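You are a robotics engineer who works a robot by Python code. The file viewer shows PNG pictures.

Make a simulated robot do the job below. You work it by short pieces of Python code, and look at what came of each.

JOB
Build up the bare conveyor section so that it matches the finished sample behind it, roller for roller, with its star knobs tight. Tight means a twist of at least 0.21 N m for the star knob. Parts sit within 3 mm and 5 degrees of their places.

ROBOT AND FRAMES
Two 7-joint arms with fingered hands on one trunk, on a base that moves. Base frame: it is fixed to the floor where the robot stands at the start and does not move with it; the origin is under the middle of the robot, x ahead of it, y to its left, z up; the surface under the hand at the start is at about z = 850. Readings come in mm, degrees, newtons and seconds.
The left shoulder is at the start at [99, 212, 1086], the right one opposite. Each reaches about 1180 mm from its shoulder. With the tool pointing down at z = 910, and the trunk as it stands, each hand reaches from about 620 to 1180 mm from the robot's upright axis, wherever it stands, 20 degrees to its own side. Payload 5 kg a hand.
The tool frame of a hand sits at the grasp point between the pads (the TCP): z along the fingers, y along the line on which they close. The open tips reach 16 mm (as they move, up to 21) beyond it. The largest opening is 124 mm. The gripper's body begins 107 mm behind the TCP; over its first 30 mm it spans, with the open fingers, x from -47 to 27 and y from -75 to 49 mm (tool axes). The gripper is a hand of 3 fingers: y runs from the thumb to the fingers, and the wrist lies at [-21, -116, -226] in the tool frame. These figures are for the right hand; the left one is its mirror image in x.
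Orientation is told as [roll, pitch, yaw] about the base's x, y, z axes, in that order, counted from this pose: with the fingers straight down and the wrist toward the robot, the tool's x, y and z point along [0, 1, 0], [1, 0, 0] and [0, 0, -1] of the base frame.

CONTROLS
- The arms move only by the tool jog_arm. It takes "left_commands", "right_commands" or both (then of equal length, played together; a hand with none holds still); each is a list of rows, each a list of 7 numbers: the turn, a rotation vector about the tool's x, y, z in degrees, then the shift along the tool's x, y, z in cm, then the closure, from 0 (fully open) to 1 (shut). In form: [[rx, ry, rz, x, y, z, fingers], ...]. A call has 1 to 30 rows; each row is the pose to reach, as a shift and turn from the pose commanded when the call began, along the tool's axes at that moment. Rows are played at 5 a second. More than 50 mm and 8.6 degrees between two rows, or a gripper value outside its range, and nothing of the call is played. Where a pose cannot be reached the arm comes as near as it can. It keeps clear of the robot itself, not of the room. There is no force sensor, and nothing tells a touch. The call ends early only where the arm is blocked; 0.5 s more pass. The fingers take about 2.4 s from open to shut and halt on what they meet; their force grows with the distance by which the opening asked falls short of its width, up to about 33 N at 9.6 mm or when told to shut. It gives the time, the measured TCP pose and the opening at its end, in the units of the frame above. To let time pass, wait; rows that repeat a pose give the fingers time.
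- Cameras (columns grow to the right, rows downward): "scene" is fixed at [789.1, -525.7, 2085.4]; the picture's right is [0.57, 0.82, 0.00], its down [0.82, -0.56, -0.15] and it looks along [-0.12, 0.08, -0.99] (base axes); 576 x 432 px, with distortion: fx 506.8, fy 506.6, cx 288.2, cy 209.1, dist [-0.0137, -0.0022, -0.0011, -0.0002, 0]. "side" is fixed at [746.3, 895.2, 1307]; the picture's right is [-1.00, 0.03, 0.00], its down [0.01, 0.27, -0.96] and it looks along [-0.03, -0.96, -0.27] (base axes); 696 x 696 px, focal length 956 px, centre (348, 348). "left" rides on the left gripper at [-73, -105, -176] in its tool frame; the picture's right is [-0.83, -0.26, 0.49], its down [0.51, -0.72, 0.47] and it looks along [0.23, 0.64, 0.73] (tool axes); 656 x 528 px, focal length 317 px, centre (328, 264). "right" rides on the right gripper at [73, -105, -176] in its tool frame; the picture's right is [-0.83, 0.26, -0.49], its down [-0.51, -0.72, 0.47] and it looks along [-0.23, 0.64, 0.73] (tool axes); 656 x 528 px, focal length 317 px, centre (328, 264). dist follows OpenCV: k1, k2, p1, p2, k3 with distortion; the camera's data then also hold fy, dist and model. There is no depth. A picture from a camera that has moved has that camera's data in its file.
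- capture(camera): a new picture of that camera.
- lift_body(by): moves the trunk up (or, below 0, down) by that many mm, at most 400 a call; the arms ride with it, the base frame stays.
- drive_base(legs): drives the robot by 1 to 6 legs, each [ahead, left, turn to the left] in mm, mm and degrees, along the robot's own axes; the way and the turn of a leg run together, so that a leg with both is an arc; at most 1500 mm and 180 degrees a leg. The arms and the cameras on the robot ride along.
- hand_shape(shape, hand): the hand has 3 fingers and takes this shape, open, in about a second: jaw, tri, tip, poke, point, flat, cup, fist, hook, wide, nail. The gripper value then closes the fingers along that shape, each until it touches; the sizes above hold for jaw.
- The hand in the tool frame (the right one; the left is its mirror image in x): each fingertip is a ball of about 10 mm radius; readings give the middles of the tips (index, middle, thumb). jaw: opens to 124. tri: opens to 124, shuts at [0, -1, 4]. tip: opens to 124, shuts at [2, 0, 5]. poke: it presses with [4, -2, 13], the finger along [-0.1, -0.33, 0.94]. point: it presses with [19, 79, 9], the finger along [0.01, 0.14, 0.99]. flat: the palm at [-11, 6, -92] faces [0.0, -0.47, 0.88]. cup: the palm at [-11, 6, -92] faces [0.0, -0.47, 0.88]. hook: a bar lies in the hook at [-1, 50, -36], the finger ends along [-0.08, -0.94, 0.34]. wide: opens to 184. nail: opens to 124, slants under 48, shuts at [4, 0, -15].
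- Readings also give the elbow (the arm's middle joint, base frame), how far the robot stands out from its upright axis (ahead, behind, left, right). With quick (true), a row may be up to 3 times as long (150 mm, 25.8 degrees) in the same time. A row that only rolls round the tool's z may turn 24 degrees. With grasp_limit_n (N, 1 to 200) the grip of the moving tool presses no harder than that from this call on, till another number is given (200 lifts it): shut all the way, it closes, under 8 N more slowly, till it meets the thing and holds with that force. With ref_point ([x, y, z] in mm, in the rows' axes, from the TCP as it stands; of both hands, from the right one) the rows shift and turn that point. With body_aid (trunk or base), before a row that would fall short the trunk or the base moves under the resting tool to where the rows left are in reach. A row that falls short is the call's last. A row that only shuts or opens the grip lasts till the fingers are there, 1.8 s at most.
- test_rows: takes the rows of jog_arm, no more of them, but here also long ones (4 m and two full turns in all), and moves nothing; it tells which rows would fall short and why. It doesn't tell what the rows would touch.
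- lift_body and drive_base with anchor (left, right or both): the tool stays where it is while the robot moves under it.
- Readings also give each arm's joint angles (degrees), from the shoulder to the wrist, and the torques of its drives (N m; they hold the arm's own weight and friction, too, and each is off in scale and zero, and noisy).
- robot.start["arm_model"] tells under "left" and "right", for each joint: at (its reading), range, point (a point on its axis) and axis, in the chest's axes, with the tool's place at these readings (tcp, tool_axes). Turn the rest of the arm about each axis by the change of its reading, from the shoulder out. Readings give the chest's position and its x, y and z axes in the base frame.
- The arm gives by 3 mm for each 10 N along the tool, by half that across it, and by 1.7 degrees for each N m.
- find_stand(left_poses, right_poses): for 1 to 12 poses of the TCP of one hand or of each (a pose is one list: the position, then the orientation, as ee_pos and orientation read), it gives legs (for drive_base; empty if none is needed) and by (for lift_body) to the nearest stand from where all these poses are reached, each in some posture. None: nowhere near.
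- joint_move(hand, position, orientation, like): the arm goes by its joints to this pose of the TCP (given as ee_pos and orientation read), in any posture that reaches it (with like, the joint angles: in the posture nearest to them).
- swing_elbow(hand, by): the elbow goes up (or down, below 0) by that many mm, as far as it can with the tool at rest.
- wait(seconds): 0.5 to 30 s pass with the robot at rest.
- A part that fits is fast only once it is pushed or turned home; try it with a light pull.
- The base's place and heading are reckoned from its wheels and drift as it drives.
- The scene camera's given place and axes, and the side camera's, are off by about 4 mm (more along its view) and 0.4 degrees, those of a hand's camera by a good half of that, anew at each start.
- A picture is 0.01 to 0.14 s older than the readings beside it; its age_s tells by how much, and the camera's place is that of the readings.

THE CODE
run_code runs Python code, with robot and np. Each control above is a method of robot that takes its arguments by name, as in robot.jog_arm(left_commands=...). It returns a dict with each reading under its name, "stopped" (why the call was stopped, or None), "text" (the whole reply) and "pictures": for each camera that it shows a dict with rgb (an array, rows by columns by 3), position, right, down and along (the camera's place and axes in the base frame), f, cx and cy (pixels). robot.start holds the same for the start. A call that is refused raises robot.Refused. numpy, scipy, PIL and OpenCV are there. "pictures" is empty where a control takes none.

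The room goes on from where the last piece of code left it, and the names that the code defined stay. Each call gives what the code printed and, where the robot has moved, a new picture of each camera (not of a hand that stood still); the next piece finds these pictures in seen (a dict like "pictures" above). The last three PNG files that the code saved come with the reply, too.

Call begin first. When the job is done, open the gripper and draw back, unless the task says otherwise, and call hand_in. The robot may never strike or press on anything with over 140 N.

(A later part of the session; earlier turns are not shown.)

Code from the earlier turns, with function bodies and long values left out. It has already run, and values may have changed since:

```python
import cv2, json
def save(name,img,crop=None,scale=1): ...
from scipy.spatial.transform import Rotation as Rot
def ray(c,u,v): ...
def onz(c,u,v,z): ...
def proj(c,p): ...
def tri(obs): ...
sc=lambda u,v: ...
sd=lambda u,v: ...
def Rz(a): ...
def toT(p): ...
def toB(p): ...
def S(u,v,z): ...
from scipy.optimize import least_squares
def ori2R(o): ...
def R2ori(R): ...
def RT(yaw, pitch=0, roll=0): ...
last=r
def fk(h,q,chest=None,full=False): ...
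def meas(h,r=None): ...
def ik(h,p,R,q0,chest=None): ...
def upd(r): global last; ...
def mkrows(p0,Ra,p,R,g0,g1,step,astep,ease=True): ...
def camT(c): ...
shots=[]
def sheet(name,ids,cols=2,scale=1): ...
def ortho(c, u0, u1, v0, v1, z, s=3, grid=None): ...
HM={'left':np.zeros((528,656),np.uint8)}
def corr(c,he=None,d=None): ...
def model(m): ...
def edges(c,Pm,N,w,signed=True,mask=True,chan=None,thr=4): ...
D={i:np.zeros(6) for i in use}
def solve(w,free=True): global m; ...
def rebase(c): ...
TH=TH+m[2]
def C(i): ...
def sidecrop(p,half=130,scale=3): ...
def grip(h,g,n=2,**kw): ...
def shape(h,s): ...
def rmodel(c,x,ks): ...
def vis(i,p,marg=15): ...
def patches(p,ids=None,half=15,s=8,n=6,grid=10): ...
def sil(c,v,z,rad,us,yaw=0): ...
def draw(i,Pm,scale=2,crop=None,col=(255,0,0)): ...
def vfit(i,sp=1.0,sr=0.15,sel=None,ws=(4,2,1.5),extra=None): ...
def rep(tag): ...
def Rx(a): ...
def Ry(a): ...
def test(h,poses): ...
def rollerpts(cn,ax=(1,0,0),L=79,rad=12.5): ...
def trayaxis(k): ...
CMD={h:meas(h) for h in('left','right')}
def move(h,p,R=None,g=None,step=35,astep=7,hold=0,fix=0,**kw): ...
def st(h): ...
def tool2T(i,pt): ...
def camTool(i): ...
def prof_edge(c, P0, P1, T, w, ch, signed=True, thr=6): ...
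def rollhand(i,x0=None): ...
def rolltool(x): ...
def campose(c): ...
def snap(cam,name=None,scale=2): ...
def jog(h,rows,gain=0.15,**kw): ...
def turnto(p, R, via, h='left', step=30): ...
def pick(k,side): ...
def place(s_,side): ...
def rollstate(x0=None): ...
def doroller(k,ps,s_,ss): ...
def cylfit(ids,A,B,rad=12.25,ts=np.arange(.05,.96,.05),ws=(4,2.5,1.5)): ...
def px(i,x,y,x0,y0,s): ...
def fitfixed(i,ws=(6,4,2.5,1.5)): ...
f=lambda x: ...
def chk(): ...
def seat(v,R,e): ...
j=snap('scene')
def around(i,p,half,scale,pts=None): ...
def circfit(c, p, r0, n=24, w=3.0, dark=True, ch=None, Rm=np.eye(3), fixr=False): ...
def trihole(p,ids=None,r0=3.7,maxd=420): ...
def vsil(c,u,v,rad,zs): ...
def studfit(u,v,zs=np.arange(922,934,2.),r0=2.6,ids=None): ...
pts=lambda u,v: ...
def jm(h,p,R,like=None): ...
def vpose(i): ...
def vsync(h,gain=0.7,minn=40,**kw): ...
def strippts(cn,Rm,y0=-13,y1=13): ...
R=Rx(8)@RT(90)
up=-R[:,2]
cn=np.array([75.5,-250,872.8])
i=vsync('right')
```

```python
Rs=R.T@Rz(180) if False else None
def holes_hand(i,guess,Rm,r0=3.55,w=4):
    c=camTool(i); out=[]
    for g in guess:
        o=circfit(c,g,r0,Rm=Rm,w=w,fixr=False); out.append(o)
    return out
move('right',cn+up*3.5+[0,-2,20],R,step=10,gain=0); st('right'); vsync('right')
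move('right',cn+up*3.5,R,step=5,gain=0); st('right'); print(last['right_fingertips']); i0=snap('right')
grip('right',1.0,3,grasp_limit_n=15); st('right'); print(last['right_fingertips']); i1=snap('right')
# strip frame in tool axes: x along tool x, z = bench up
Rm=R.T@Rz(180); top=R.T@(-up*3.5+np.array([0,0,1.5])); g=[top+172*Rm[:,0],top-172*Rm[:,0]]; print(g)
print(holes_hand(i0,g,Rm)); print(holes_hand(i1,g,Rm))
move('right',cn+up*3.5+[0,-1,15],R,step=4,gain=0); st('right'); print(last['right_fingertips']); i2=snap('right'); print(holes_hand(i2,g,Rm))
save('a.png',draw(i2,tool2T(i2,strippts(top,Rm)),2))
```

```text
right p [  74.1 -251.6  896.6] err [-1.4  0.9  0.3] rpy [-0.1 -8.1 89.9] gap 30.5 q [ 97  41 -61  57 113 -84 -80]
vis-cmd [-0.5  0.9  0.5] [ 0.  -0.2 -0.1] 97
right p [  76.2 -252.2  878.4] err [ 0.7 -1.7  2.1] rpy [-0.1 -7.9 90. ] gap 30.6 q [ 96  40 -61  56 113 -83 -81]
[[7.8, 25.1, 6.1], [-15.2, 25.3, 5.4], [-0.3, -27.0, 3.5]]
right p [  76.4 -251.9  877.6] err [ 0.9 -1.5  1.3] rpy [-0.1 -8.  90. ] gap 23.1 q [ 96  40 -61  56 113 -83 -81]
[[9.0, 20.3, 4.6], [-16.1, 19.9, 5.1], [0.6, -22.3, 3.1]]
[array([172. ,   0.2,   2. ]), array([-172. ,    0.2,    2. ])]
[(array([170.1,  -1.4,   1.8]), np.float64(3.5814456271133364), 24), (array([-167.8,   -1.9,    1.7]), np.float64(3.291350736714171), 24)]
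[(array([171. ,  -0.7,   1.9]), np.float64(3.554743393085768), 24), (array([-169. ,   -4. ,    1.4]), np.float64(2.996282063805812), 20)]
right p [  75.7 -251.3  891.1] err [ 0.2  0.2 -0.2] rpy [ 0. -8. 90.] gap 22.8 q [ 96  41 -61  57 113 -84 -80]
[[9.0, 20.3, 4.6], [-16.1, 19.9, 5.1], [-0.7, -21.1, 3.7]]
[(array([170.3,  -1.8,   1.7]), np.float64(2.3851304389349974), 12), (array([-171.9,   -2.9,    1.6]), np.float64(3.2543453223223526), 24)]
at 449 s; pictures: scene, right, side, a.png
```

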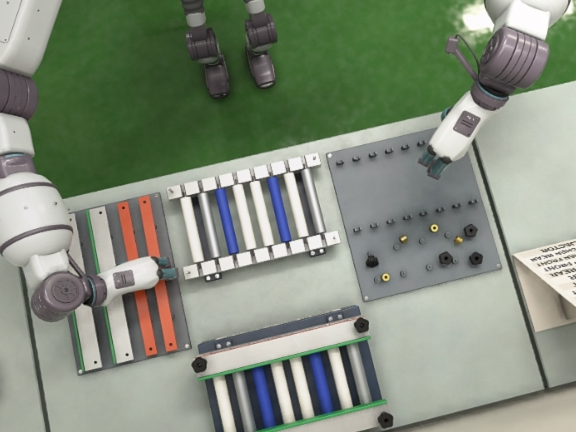

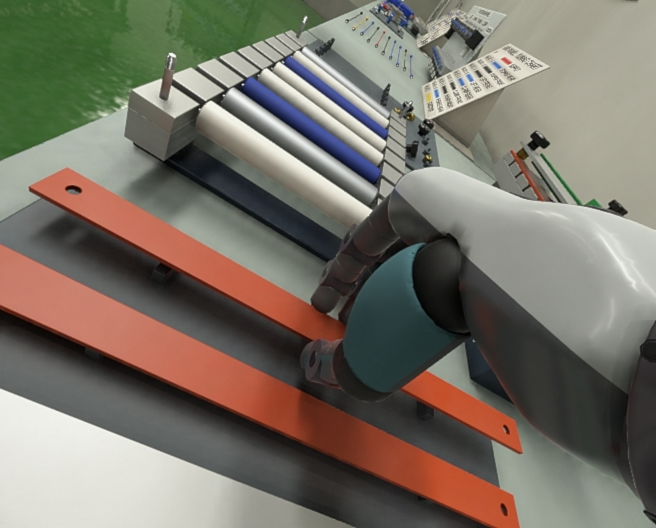

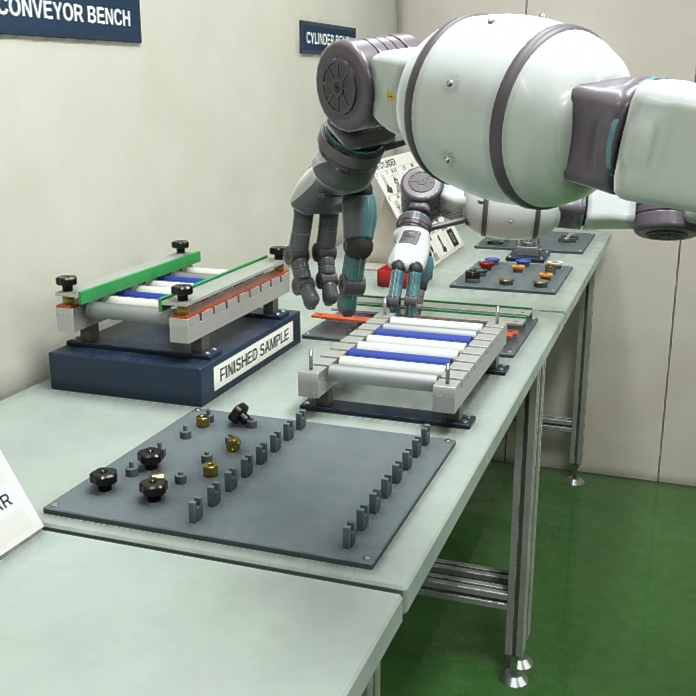

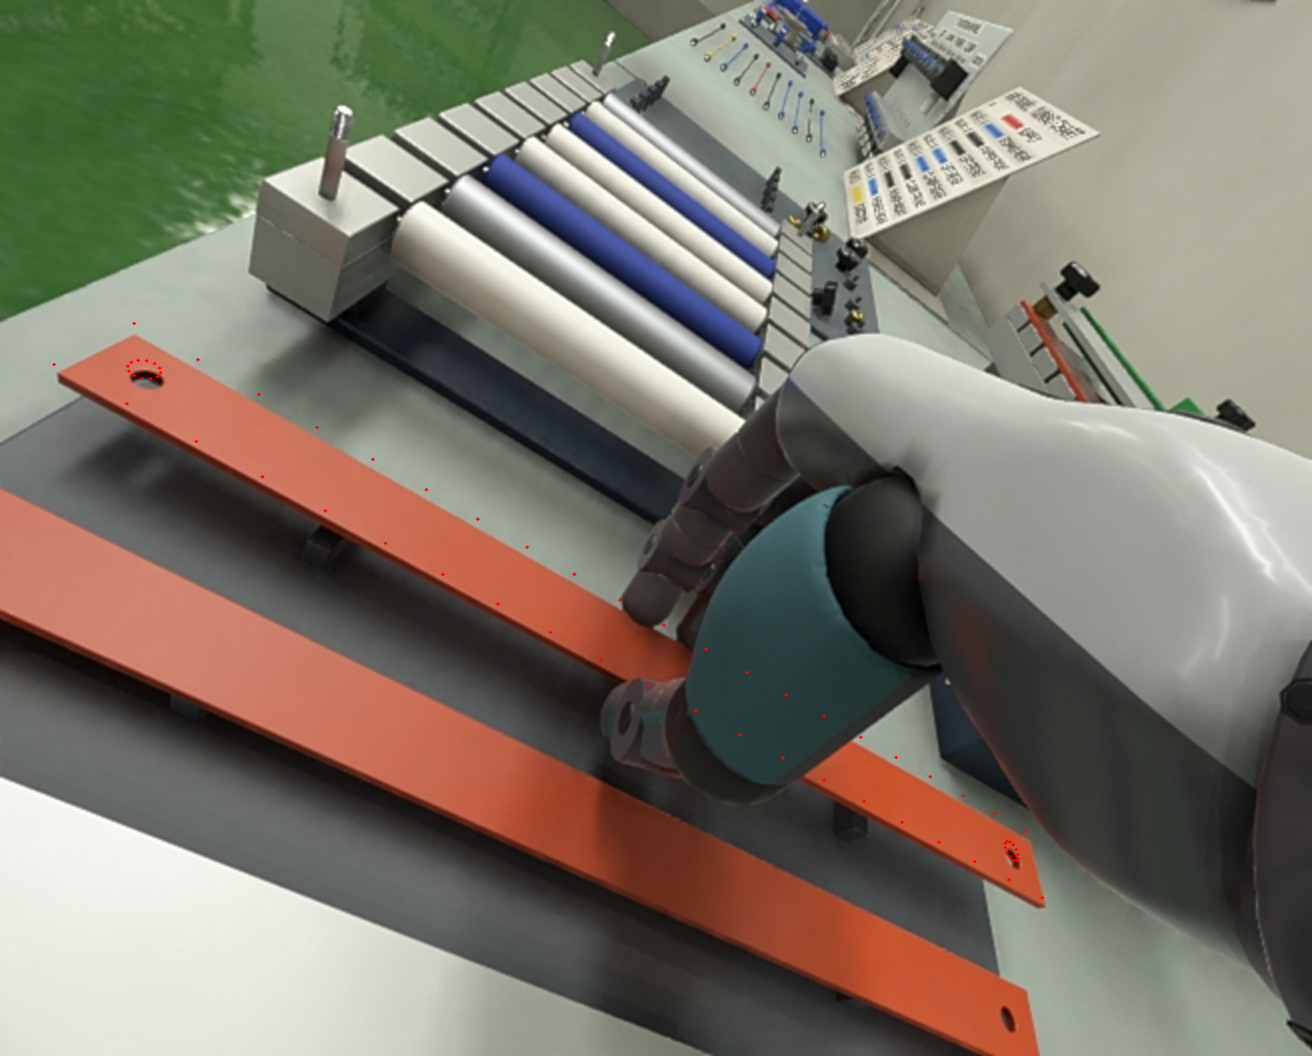

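```python
HM2={}
poly2=np.array([(0,207),(100,196),(215,158),(258,166),(275,190),(312,218),(347,275),(350,312),(335,330),(362,352),(362,392),(315,404),(285,412),(240,396),(211,370),(177,352),(125,434),(0,520)],np.int32)
HM2['left']=np.zeros((528,656),np.uint8); cv2.fillPoly(HM2['left'],[poly2],1); HM2['right']=HM2['left'][:,::-1].copy()
def unmasked(c,uv,HMx=HM2):
    if c['cam'] not in HMx: return np.ones(len(uv),bool)
    return HMx[c['cam']][np.clip(uv[:,1],0,527).astype(int),np.clip(uv[:,0],0,655).astype(int)]==0
def orange_edges(cl,dims=(13,185,3,3.6)):
    # part frame: origin at the middle of the top face, z up. cl = camera place in part frame
    W,L,Tk,rh=dims; E=[]
    for s_ in(1,-1):
        z=-Tk if s_*cl[1]>W else 0
        for x in np.arange(-178,179,8.9): E.append([x,s_*W,z,0,s_,0,1,0,0,0])
        z=-Tk if s_*cl[0]>L else 0
        for y in(-9,-6,-3,0,3,6,9): E.append([s_*L,y,z,s_,0,0,0,1,0,0])
        for a in np.linspace(0,2*np.pi,12,endpoint=False):
            n=np.array([np.cos(a),np.sin(a),0]); p=np.array([s_*172,0,0])+rh*n
            E.append([*p,*(-n),-n[1],n[0],0,1])
    return np.array(E)
def ochan(c):
    im=c['rgb'].astype(float); return [(im[...,0]-(im[...,1]+im[...,2])/2)/(im.sum(2)/3+25)*150, im[...,0]]
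def partfit(cams,p,R,edgef,chanf,prior=(3,3,3,10,3,3),ws=(6,3,1.5),dims=None,verbose=False,HMx=HM2):
    x=np.zeros(6); pr=np.array(prior,float)
    def pose(x): return p+R@x[:3],R@Rot.from_rotvec(x[3:],degrees=True).as_matrix()
    chs=[chanf(c) for c in cams]
    for w in ws:
        pp,Rr=pose(x); obs=[]
        for c,ch in zip(cams,chs):
            E=edgef(Rr.T@(c['position']-pp)) if dims is None else edgef(Rr.T@(c['position']-pp),dims)
            for k in range(len(ch)):
                e=E[E[:,9]==k]
                if not len(e) or (k==1 and w>3.1): continue
                P0=pp+e[:,:3]@Rr.T; front=(P0-c['position'])@c['along']>20; e=e[front]; P0=P0[front]
                ok,q,n=prof_edge(c,P0,P0+e[:,3:6]@Rr.T*.3,e[:,6:9]@Rr.T,min(w,2) if k==1 else w,ch[k],True,thr=6); ok&=unmasked(c,q,HMx)
                obs.append((c,e[ok],q[ok],n[ok]))
        def f(x,raw=False):
            pp,Rr=pose(x); e=[((proj(c,pp+e[:,:3]@Rr.T)-q)*n).sum(1) for c,e,q,n in obs]
            if raw: return e
            e=np.concatenate(e)/.35
            return np.r_[np.sign(e)*np.sqrt(np.log1p(e*e))*.7,x/pr]
        s_=least_squares(f,x); x=s_.x
    e=f(x,True)
    if verbose:
        for (c,E,q,n),ee in zip(obs,e):
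            for nm,k in(('+y',E[:,4]==1),('-y',E[:,4]==-1),('+x',E[:,3]==1),('-x',E[:,3]==-1)):
                if len(E) and E[0,9]!=1 and k.any(): print(nm,round(float(np.median(ee[k])),2),int(k.sum()),end=' | ')
            if len(E) and E[0,9]==1: print('hole',round(float(np.median(ee)),2),len(ee))
        print()
    ee=np.concatenate(e); return (*pose(x),len(ee),round(float(np.median(np.abs(ee))),2))
def rpy(R): return Rot.from_matrix(R).as_euler('xyz',degrees=True)
np.set_printoptions(precision=2)
o=partfit([C(i) for i in(17,18,23,24,3,4,len(shots)-5)],np.array([75.5,-305,874.3]),np.eye(3),orange_edges,ochan,verbose=True,HMx=HM); print(o[0],rpy(o[1]),o[2:])
for i in(i0,i1,i2):
    o=partfit([camTool(i)],top+[0,-1,2],Rm,orange_edges,ochan,verbose=True); print(o[0],rpy(Rm.T@o[1]),o[2:])
```

```text
-y 1.19 27 | +x -0.13 7 | hole 0.07 11
+y 0.22 29 | -y -1.16 10 | +x 0.61 7 | hole -0.6 12
+y -0.32 29 | -y -1.05 27 | hole 0.04 6
+y -0.0 35 | -y -1.29 21 | +y -0.07 33 | -y -0.11 29 | +x -0.15 7 | hole -0.25 12
+y -0.45 34 | -y -0.06 33 | +x 0.06 7 | hole -0.39 12
+y -0.13 34 | -y -1.07 25 | +x -0.82 5 | hole -0.3 14

[  77.01 -305.45  872.76] [-0.12  0.12 -0.07] (466, 0.27)
+y 0.06 26 | -y -0.0 27 | +x -0.17 7 | -x -0.1 7 | hole -0.31 24

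[-1.13 -0.05  4.01] [ 1.85 -0.46  0.24] (91, 0.17)
+y 0.07 28 | -y -0.01 27 | +x -0.2 7 | -x -0.1 7 | hole -0.42 24

[-0.51 -1.57  2.85] [ 1.82 -0.33 -0.42] (93, 0.14)
+y -0.0 30 | -y 0.05 27 | +x -0.25 7 | -x -0.32 7 | hole -0.19 24

[-1.37 -1.81  3.11] [ 3.53  0.23 -0.29] (95, 0.14)
at 449 s; pictures: none, as the robot has not moved
```

```python
IH=[o[0],o[1]]
def handfor(pc,Rc,ih=None):
    ih=ih or IH; Rt=Rc@ih[1].T; return np.asarray(pc,float)-Rt@ih[0],Rt
def chkr(lim=15):
    print('gap',last['right_finger_gap'],end='; '); assert last['right_finger_gap']>lim
move('right',(75,-255,990),R,step=12); chkr()
R2=Rz(-90)@R
move('right',(85,-200,990),R2,step=12,astep=3.5); chkr()
move('right',(97,0,985),R2,step=18); chkr(); st('right')
i=vsync('right'); o=partfit([camTool(i)],IH[0],IH[1],orange_edges,ochan,verbose=True); print(o[0],rpy(Rm.T@o[1]),o[2:]); IH=[o[0],o[1]]
move('left',(120,330,1060),RT(20)); move('left',(171,276,975),RT(20),step=20); st('left')
j=vsync('left')
save('a.png',np.hstack([shots[i]['rgb'],shots[j]['rgb']]),None,1.5)
```

```text
gap 22.8; gap 0.0; Traceback (most recent call last):
  File "code54", line 9, in <module>
    move('right',(85,-200,990),R2,step=12,astep=3.5); chkr()
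                                                      ~~~~^^
  File "code54", line 6, in chkr
    print('gap',last['right_finger_gap'],end='; '); assert last['right_finger_gap']>lim
                                                           ^^^^^^^^^^^^^^^^^^^^^^^^^^^^
AssertionError
at 457 s; pictures: scene, right, side
```

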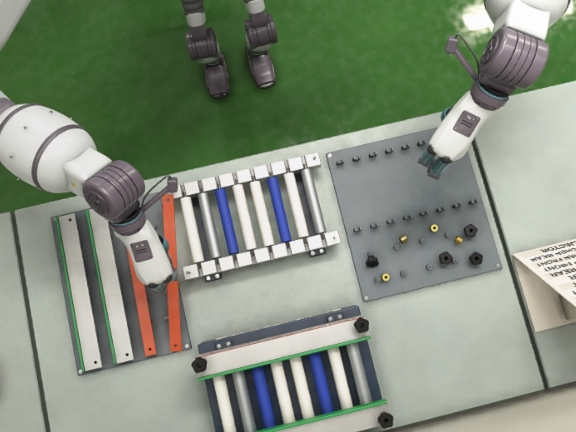

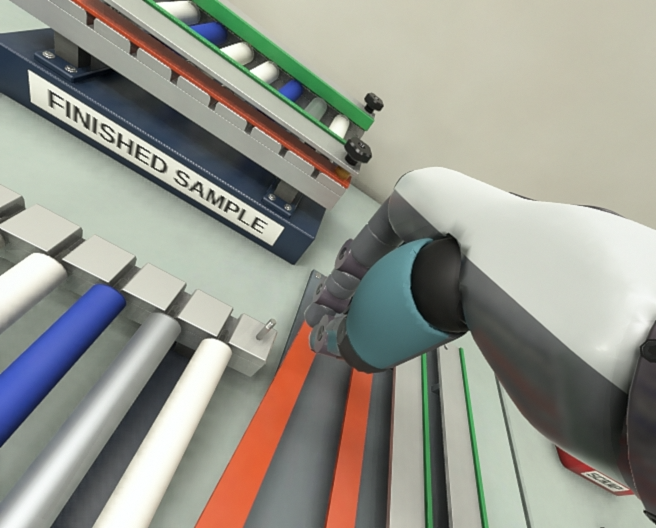

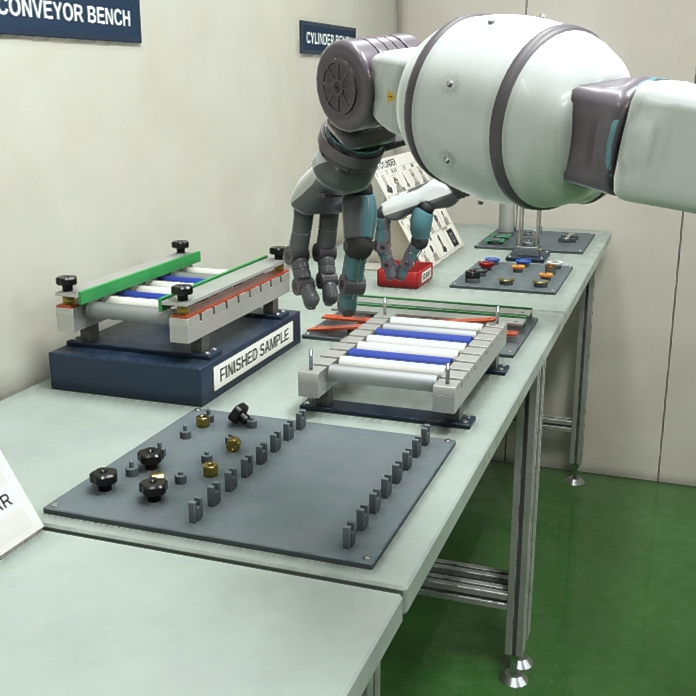

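```python
np.set_printoptions(precision=1)
st('right')
move('right',(60,-260,1020),RT(20),g=0.742)
ids=[]
for p,R_ in [((40,-330,1020),RT(20)),((-20,-340,1020),RT(45)),((90,-330,1010),RT(85)),((150,-340,1010),RT(20))]:
    move('right',p,R_); i=snap('right'); vfit(i); ids.append(i)
move('right',(0,-480,1080),RT(30)); j=snap('scene')
sheet('a.png',ids); save('b.png',shots[j]['rgb'],(40,170,240,390),5)
```

```text
right p [  85.4 -199.8  990.4] err [0.4 0.2 0.3] rpy [-0.  -8.1  0. ] gap 0.0 q [102  51 -70 100  47 -68  51]
at 469 s; pictures: scene, right, side, a.png, b.png
```

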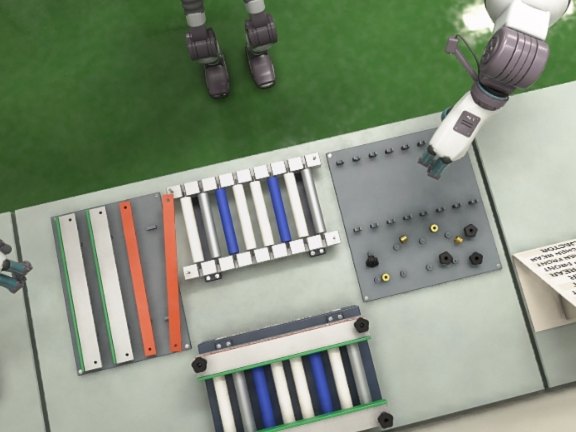

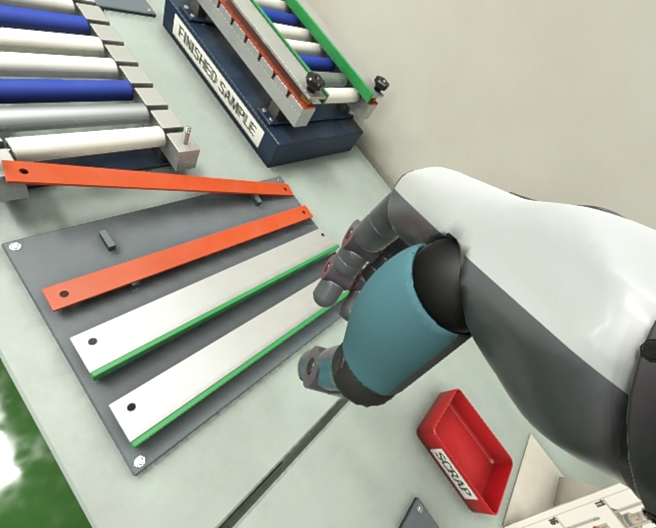

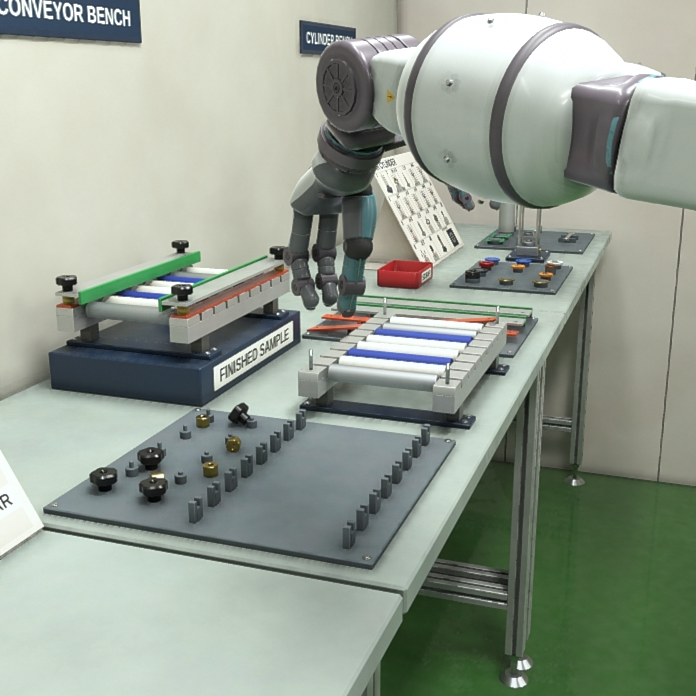

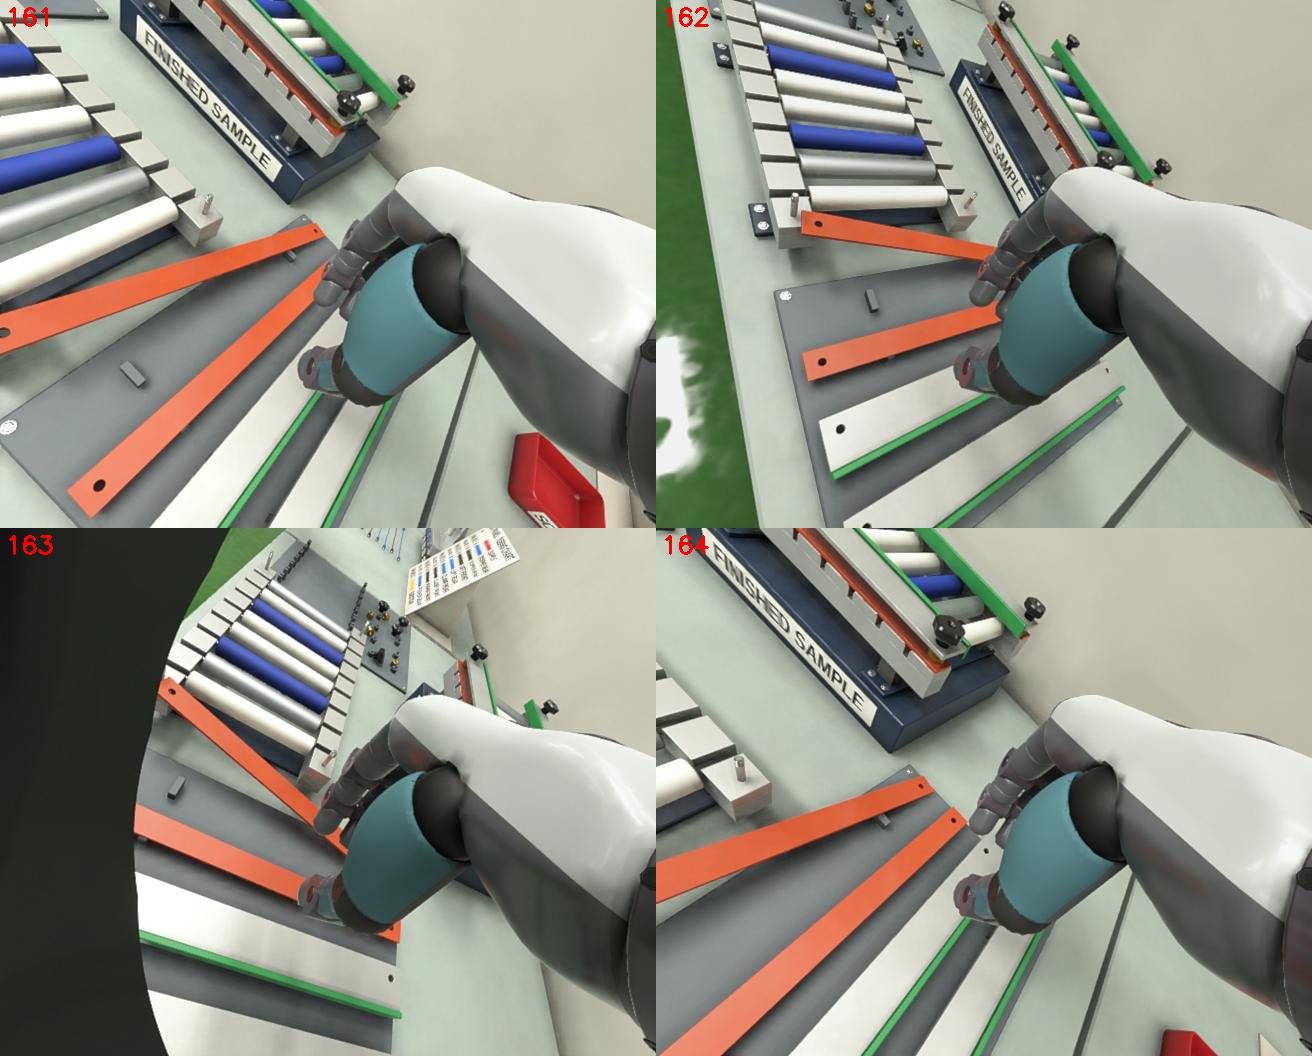

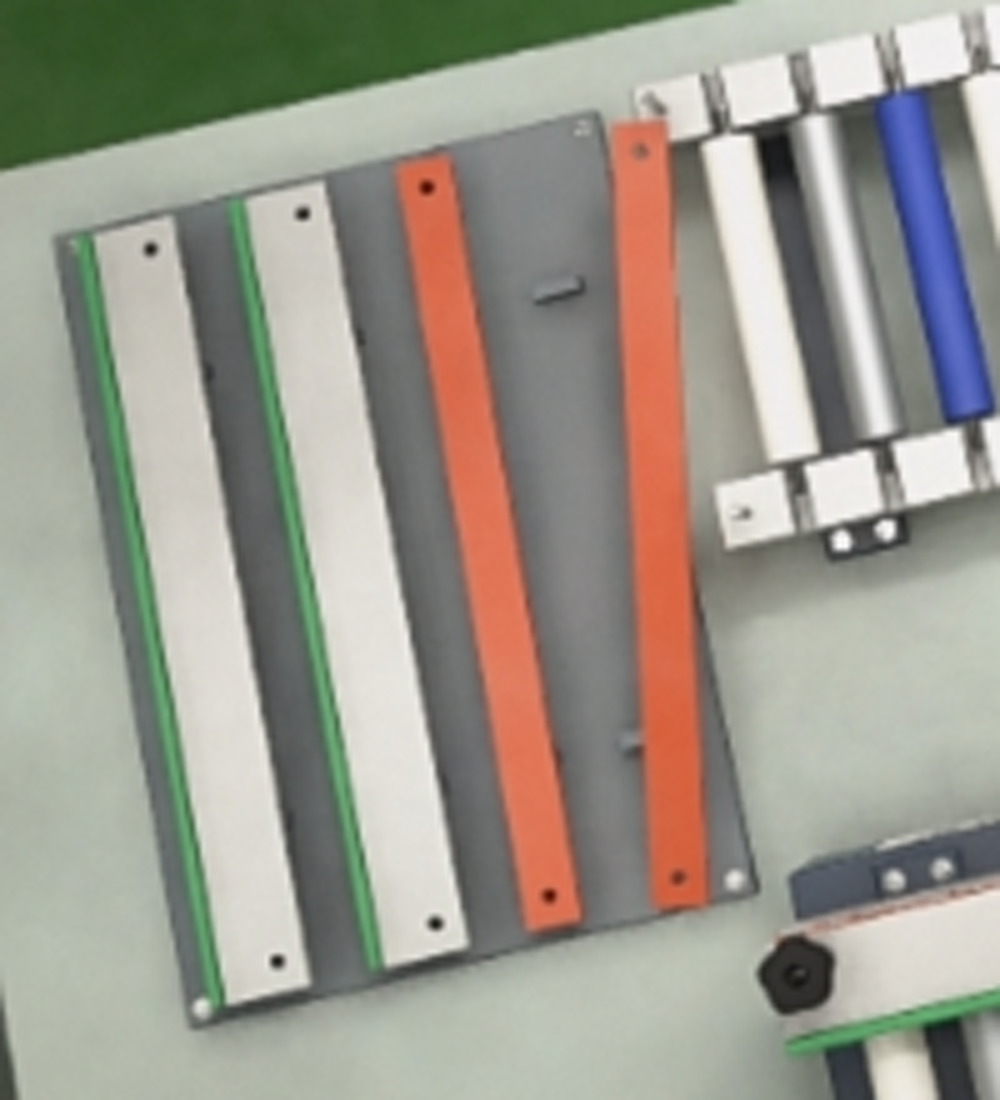

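```python
np.set_printoptions(precision=2)
o1=partfit([C(i) for i in(161,162,164)],np.array([92,-215,897.]),Rot.from_euler('xyz',[0,9,-10],degrees=True).as_matrix(),orange_edges,ochan,prior=(10,10,10,10,5,5),ws=(14,10,6,3,1.5),verbose=True); print(o1[0],rpy(o1[1]),o1[2:])
r=upd(robot.swing_elbow(hand='right',by=70)); st('right'); print(toT(last['right_elbow']))
R=Rx(2.5)@RT(90); up=-R[:,2]; cn=np.array([75.7,-305,872.6])
move('right',cn+[0,-2,100],R,g=0.742,step=25); st('right'); vsync('right')
move('right',cn+[0,-1,25],R,step=15); st('right'); i=snap('right')
Rm=R.T@Rz(180)
def inhand(i,p,Rr,edgef=orange_edges,chanf=ochan,ws=(6,3,1.5),**kw):
    o=partfit([camTool(i)],np.array(p,float),Rr,edgef,chanf,ws=ws,**kw); return o
o=inhand(i,R.T@(cn+[0,0,1.5]-CMD['right'][0]),Rm); print(o[0],rpy(Rm.T@o[1]),o[2:],'expected',R.T@(cn+[0,0,1.5]-CMD['right'][0]))
save('a.png',draw(i,np.vstack([tool2T(i,strippts(o[0],o[1])),strippts(o1[0],o1[1])]),2))
```

```text
+y 0.01 39 | -y -0.1 40 | +x -0.0 7 | hole -0.12 14
+y -0.34 24 | -y 0.01 23 | -x -0.11 7 | hole -0.32 10
+y -0.07 27 | -y 0.0 28 | +x -0.01 7 | hole -0.33 11

[  86.55 -217.34  894.44] [  2.06  10.11 -10.79] (237, 0.29)
right p [   0.3 -479.2 1078.3] err [ 0.2  0.8 -1.6] rpy [-0.1  0.  30.2] gap 30.1 q [130  72 -99  83 107 -59 -22]
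[-529.62 -606.11 1271.2 ]
right p [  77.9 -307.7  972.9] err [ 1.9 -0.6  0.3] rpy [ 0.2 -2.7 90. ] gap 30.1 q [114  44 -90  54 129 -82 -84]
vis-cmd [ 0.6 -0.5  0.5] [0.03 0.2  0.08] 88
right p [  74.6 -307.   896.4] err [-1.  -0.9 -1. ] rpy [-0.3 -2.4 90. ] gap 30.1 q [110  44 -92  53 130 -77 -89]
[-1.51  1.09 21.09] [ 0.83 -0.8  -0.83] (91, 0.11) expected [-0.17  0.13 23.35]
at 475 s; pictures: scene, right, side, a.png
```

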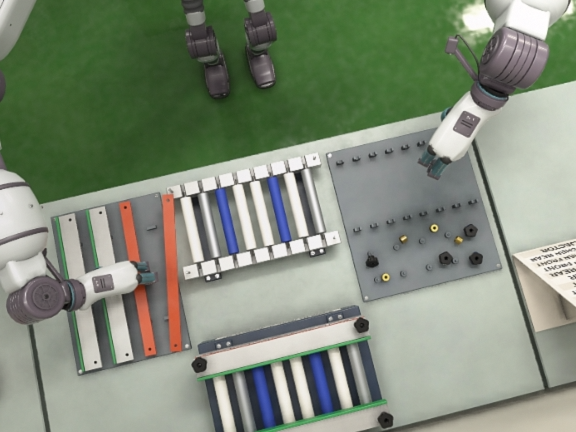

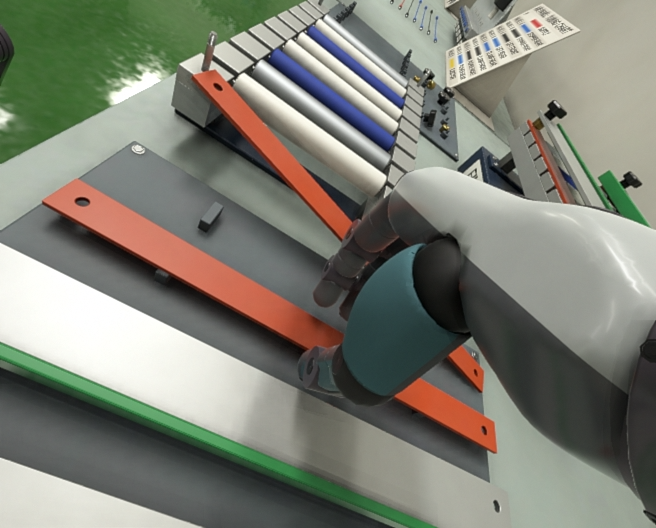

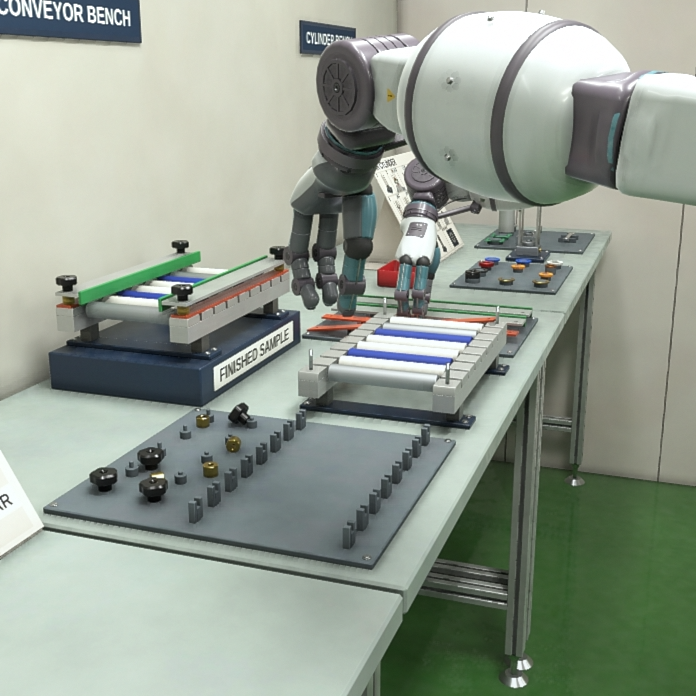

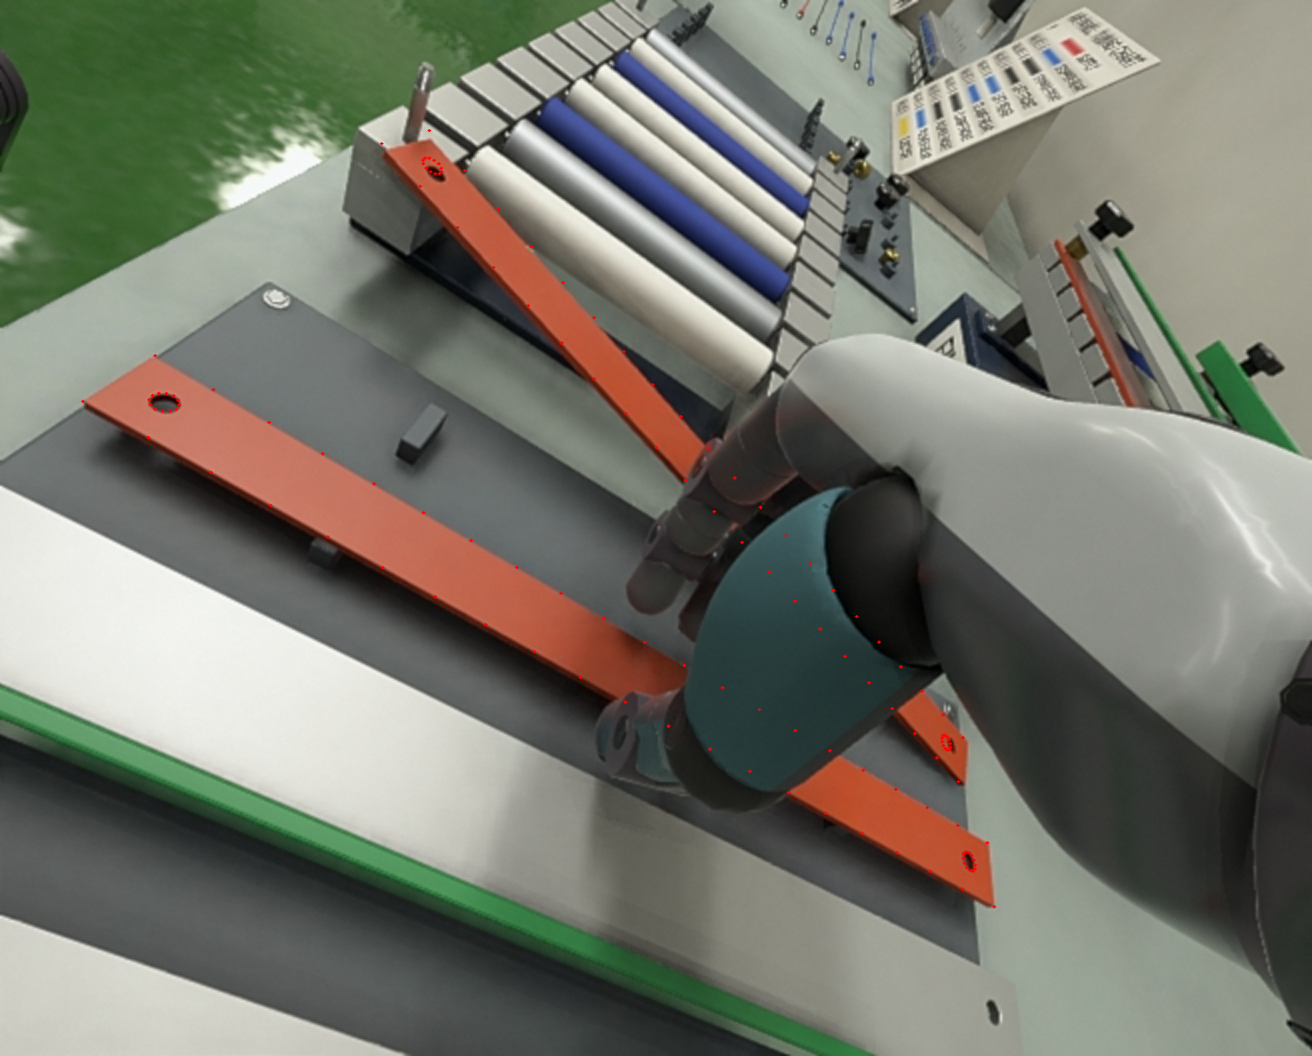

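```python
move('right',cn+up*2.5,R,step=5,gain=0); st('right'); print(last['right_fingertips'])
IH=[R.T@(cn+[0,0,1.5]-CMD['right'][0]),Rm]
def log(tag,h='right'):
    global IH
    i=snap(h); o=inhand(i,IH[0],IH[1],prior=(3,3,3,10,.3,3)); c=camTool(i)
    hp=[proj(c,o[0]+s_*172*o[1][:,0]) for s_ in(1,-1)]
    print(tag,last['clock'],o[0],rpy(Rm.T@o[1]),o[2],'holes px',hp[0],hp[1],'gap',last[h+'_finger_gap'],np.array(last[h+'_fingertips'])[:,1:].ravel())
    return i,o
log('open')
grip('right',1.0,3,grasp_limit_n=15); log('shut')
p=CMD['right'][0]+[0,0,4]; move('right',p,R,step=2,gain=0); log('lift')
for k in range(3):
    upd(robot.wait(seconds=3)); log('wait')
for k in range(3):
    for a in(3,-3,0):
        move('right',p,Rz(a)@R,astep=3.5,gain=0); i,o=log('yaw %d'%a)
        assert last['right_finger_gap']>15
```

```text
right p [  75.9 -304.6  875.1] err [0.2 0.5 0. ] rpy [-0.3 -2.4 90. ] gap 30.2 q [108  43 -91  52 129 -76 -90]
[[8.4, 26.6, 4.6], [-15.7, 26.1, 5.4], [0.1, -27.0, 4.1]]
open 475.9 [0.44 0.3  1.54] [ 1.11 -0.25 -1.16] 95 holes px [ 75.86 179.05] [505.2  429.28] gap 30.2 [ 26.6   4.6  26.1   5.4 -27.    4.1]
shut 477.2 [ 0.43 -0.38  0.84] [ 1.06 -0.24 -0.31] 94 holes px [ 71.19 181.28] [505.73 426.77] gap 23.1 [ 20.7   5.1  20.3   3.9 -20.2   3.9]
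lift 478.0 [ 0.39 -0.35  0.9 ] [ 1.16 -0.3  -0.34] 93 holes px [ 71.4  181.08] [505.5  426.89] gap 23.1 [ 20.7   5.1  20.3   3.9 -20.2   3.9]
wait 481.0 [ 0.46 -0.34  0.93] [ 1.13 -0.3  -0.35] 92 holes px [ 71.37 180.99] [505.41 426.9 ] gap 23.1 [ 20.7   5.1  20.3   3.9 -20.2   3.9]
wait 484.0 [ 0.18 -0.54  0.92] [ 1.2  -0.23 -0.14] 91 holes px [ 70.71 182.29] [505.8  426.45] gap 21.9 [ 19.6   4.6  20.3   3.5 -21.3   2.4]
wait 487.0 [-1.48 -1.29  0.51] [1.33 0.16 0.59] 93 holes px [ 69.67 187.86] [508.75 425.12] gap 21.1 [ 19.5   5.5  20.3   3.5 -20.1   4.4]
yaw 3 488.3 [-1.61 -1.3   0.45] [1.12 0.17 0.6 ] 92 holes px [ 69.82 188.01] [508.94 425.13] gap 21.1 [ 19.5   5.5  20.3   3.5 -20.1   4.4]
yaw -3 489.1 [-1.79 -1.4   0.38] [1.21 0.1  0.65] 89 holes px [ 69.77 188.11] [508.94 425.19] gap 21.1 [ 19.5   5.5  20.3   3.5 -20.1   4.4]
yaw 0 489.8 [-1.58 -1.3   0.5 ] [1.32 0.19 0.57] 95 holes px [ 69.93 187.99] [508.95 425.25] gap 21.1 [ 19.5   5.5  20.3   3.5 -20.1   4.4]
yaw 3 490.5 [ 0.22 -0.67  1.28] [ 1.03 -0.12 -0.06] 89 holes px [ 70.24 183.48] [505.74 426.28] gap 20.8 [ 19.5   5.5  21.    5.4 -21.1   3.1]
yaw -3 491.4 [-0.11 -0.79  1.15] [ 1.42 -0.25 -0.07] 87 holes px [ 70.63 183.27] [505.74 426.66] gap 20.8 [ 19.5   5.5  21.    5.4 -21.1   3.1]
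yaw 0 492.1 [-0.06 -0.73  1.19] [ 1.46 -0.22 -0.09] 91 holes px [ 70.71 183.27] [505.76 426.62] gap 20.8 [ 19.5   5.5  21.    5.4 -21.1   3.1]
yaw 3 492.8 [ 0.4  -0.63  1.37] [ 1.04 -0.08 -0.23] 91 holes px [ 70.69 183.01] [505.66 426.76] gap 20.8 [ 19.5   5.5  21.    5.4 -21.1   3.1]
yaw -3 493.7 [ 0.05 -0.76  1.24] [ 1.34 -0.21 -0.16] 90 holes px [ 70.78 183.06] [505.67 426.89] gap 20.8 [ 19.5   5.5  21.    5.4 -21.1   3.1]
yaw 0 494.4 [ 0.08 -0.74  1.26] [ 1.29 -0.22 -0.14] 89 holes px [ 70.68 183.03] [505.57 426.79] gap 20.8 [ 19.5   5.5  21.    5.4 -20.1   3.6]
at 494 s; pictures: scene, right, side
```

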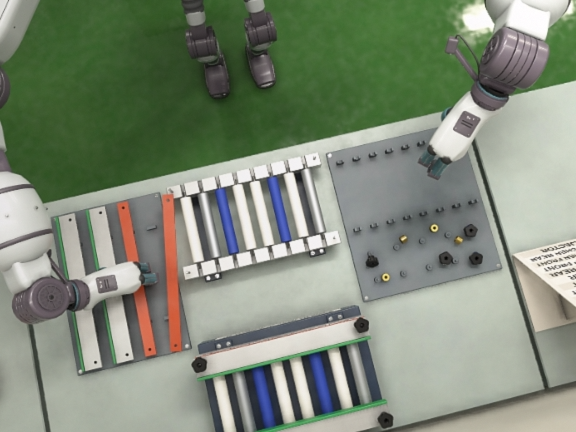

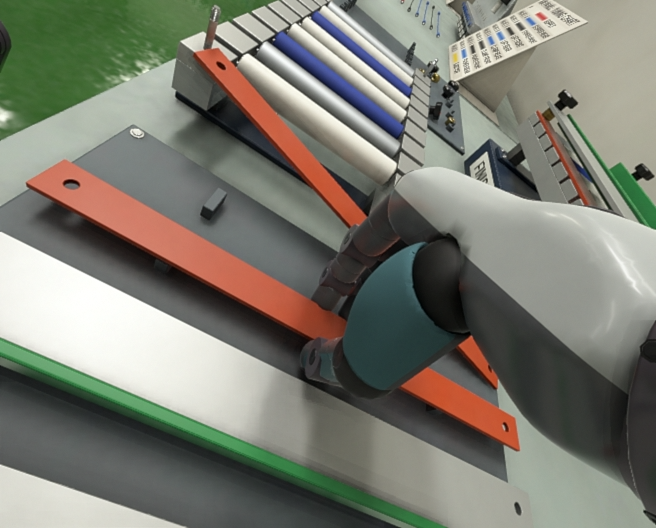

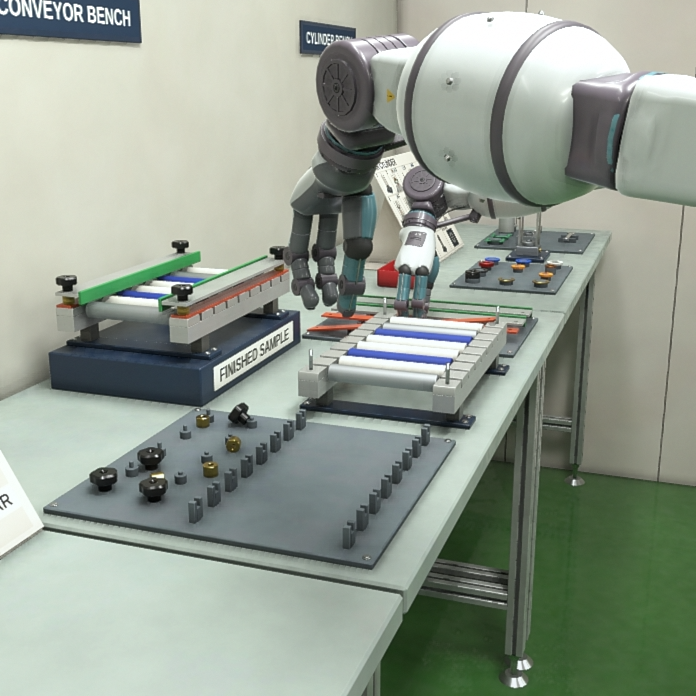

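```python
for k in range(8):
    upd(robot.wait(seconds=2.5)); log('wait'); assert last['right_finger_gap']>15
```

```text
wait 496.9 [ 0.41 -1.08  1.13] [ 0.75 -0.36  0.49] 92 holes px [ 66.77 184.25] [504.69 424.65] gap 21.5 [ 19.6   5.   21.4   3.4 -20.7   3.6]
wait 499.4 [ 0.47 -1.05  1.17] [ 0.73 -0.32  0.48] 95 holes px [ 66.78 184.28] [504.71 424.63] gap 21.5 [ 19.6   5.   21.4   3.4 -20.7   3.6]
wait 501.9 [ 0.47 -1.06  1.16] [ 0.73 -0.32  0.48] 93 holes px [ 66.77 184.3 ] [504.72 424.63] gap 21.5 [ 19.6   5.   21.4   3.4 -20.7   3.6]
wait 504.4 [ 0.45 -1.07  1.15] [ 0.7  -0.33  0.48] 94 holes px [ 66.77 184.3 ] [504.74 424.65] gap 21.5 [ 19.6   5.   21.4   3.4 -20.7   3.6]
wait 506.9 [ 0.42 -1.07  1.13] [ 0.74 -0.35  0.5 ] 94 holes px [ 66.76 184.29] [504.72 424.62] gap 21.5 [ 19.6   5.   21.4   3.4 -20.7   3.6]
wait 509.4 [ 0.45 -1.06  1.16] [ 0.78 -0.33  0.49] 93 holes px [ 66.78 184.31] [504.73 424.62] gap 21.5 [ 19.6   5.   21.4   3.4 -20.7   3.6]
wait 511.9 [ 0.46 -1.07  1.15] [ 0.73 -0.33  0.49] 94 holes px [ 66.74 184.28] [504.71 424.62] gap 21.5 [ 19.6   5.   21.4   3.4 -20.7   3.6]
wait 514.4 [ 0.44 -1.06  1.15] [ 0.76 -0.33  0.49] 94 holes px [ 66.77 184.31] [504.72 424.61] gap 21.5 [ 19.6   5.   21.4   3.4 -20.7   3.6]
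at 514 s; pictures: scene, side
```

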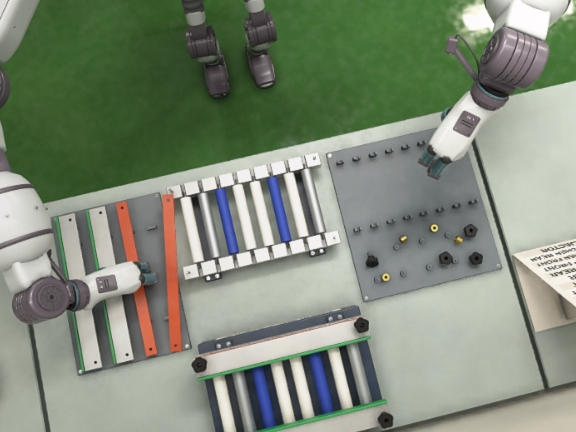

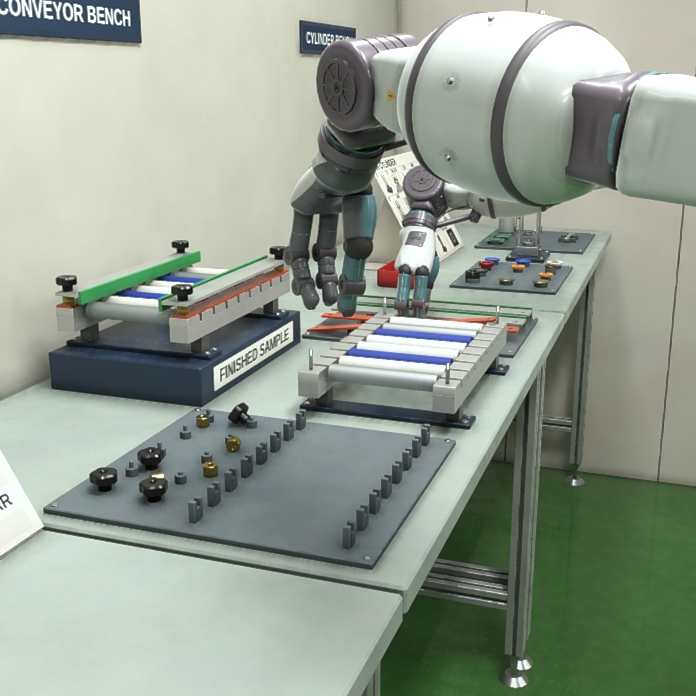

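```python
for d in([8,0,4],[-8,0,0],[0,0,0]):
    move('right',p+d,R,step=16,gain=0)
log('shake'); chkr()
move('right',(75,-320,930),R,step=8); log('up'); chkr()
move('right',(75,-330,980),R,step=8); log('up'); chkr()
for a in(-15,-40,-65,-90):
    move('right',(75,-330-a*0.5,980),Rz(a)@R,step=8,astep=2); i,o=log('turn %d'%a); chkr()
R2=Rz(-90)@R; st('right')
```

```text
shake 517.6 [ 0.42 -1.08  1.13] [ 0.77 -0.31  0.48] 91 holes px [ 66.82 184.37] [504.83 424.66] gap 21.6 [ 19.6   5.   21.4   3.4 -20.7   3.6]
gap 21.6; up 519.5 [ 0.76 -1.26  0.68] [ 1.75 -0.34  0.53] 87 holes px [ 65.63 183.68] [504.95 424.54] gap 21.6 [ 19.6   5.   21.4   3.4 -20.7   3.6]
gap 21.6; up 521.3 [ 1.02 -1.06  0.77] [ 0.08 -0.29  0.53] 89 holes px [ 65.47 183.49] [504.76 424.13] gap 21.6 [ 19.6   5.   21.4   3.4 -20.7   3.6]
gap 21.6; turn -15 523.4 [-0.31 -1.55  1.17] [ 1.7  -0.38  0.25] 91 holes px [ 68.5  184.71] [505.37 426.6 ] gap 21.3 [ 19.3   5.2  19.3   4.1 -20.8   3.8]
gap 21.3; turn -40 526.5 [ 1.06 -0.74  2.54] [ 1.62 -0.57  1.19] 76 holes px [ 63.28 186.18] [501.48 421.52] gap 21.5 [ 19.3   5.2  20.3   5.  -21.    3.7]
gap 21.5; turn -65 529.4 [ 3.   -0.04  3.18] [-1.01 -0.52 -0.34] 81 holes px [ 67.42 180.04] [499.92 425.62] gap 22.0 [ 20.7   4.5  20.3   5.  -21.1   3.1]
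gap 22.0; turn -90 532.5 [ 1.61 -0.94  1.43] [-1.13 -0.14 -0.44] 55 holes px [ 68.92 181.37] [504.48 427.44] gap 22.0 [ 20.7   4.5  20.3   5.  -21.1   3.1]
gap 22.0; right p [  74.7 -285.9  980.5] err [-0.2 -0.8  0.4] rpy [-0.2 -2.9  0. ] gap 22.0 q [ 127   56 -110   95   64  -49   52]
at 532 s; pictures: scene, right, side
```

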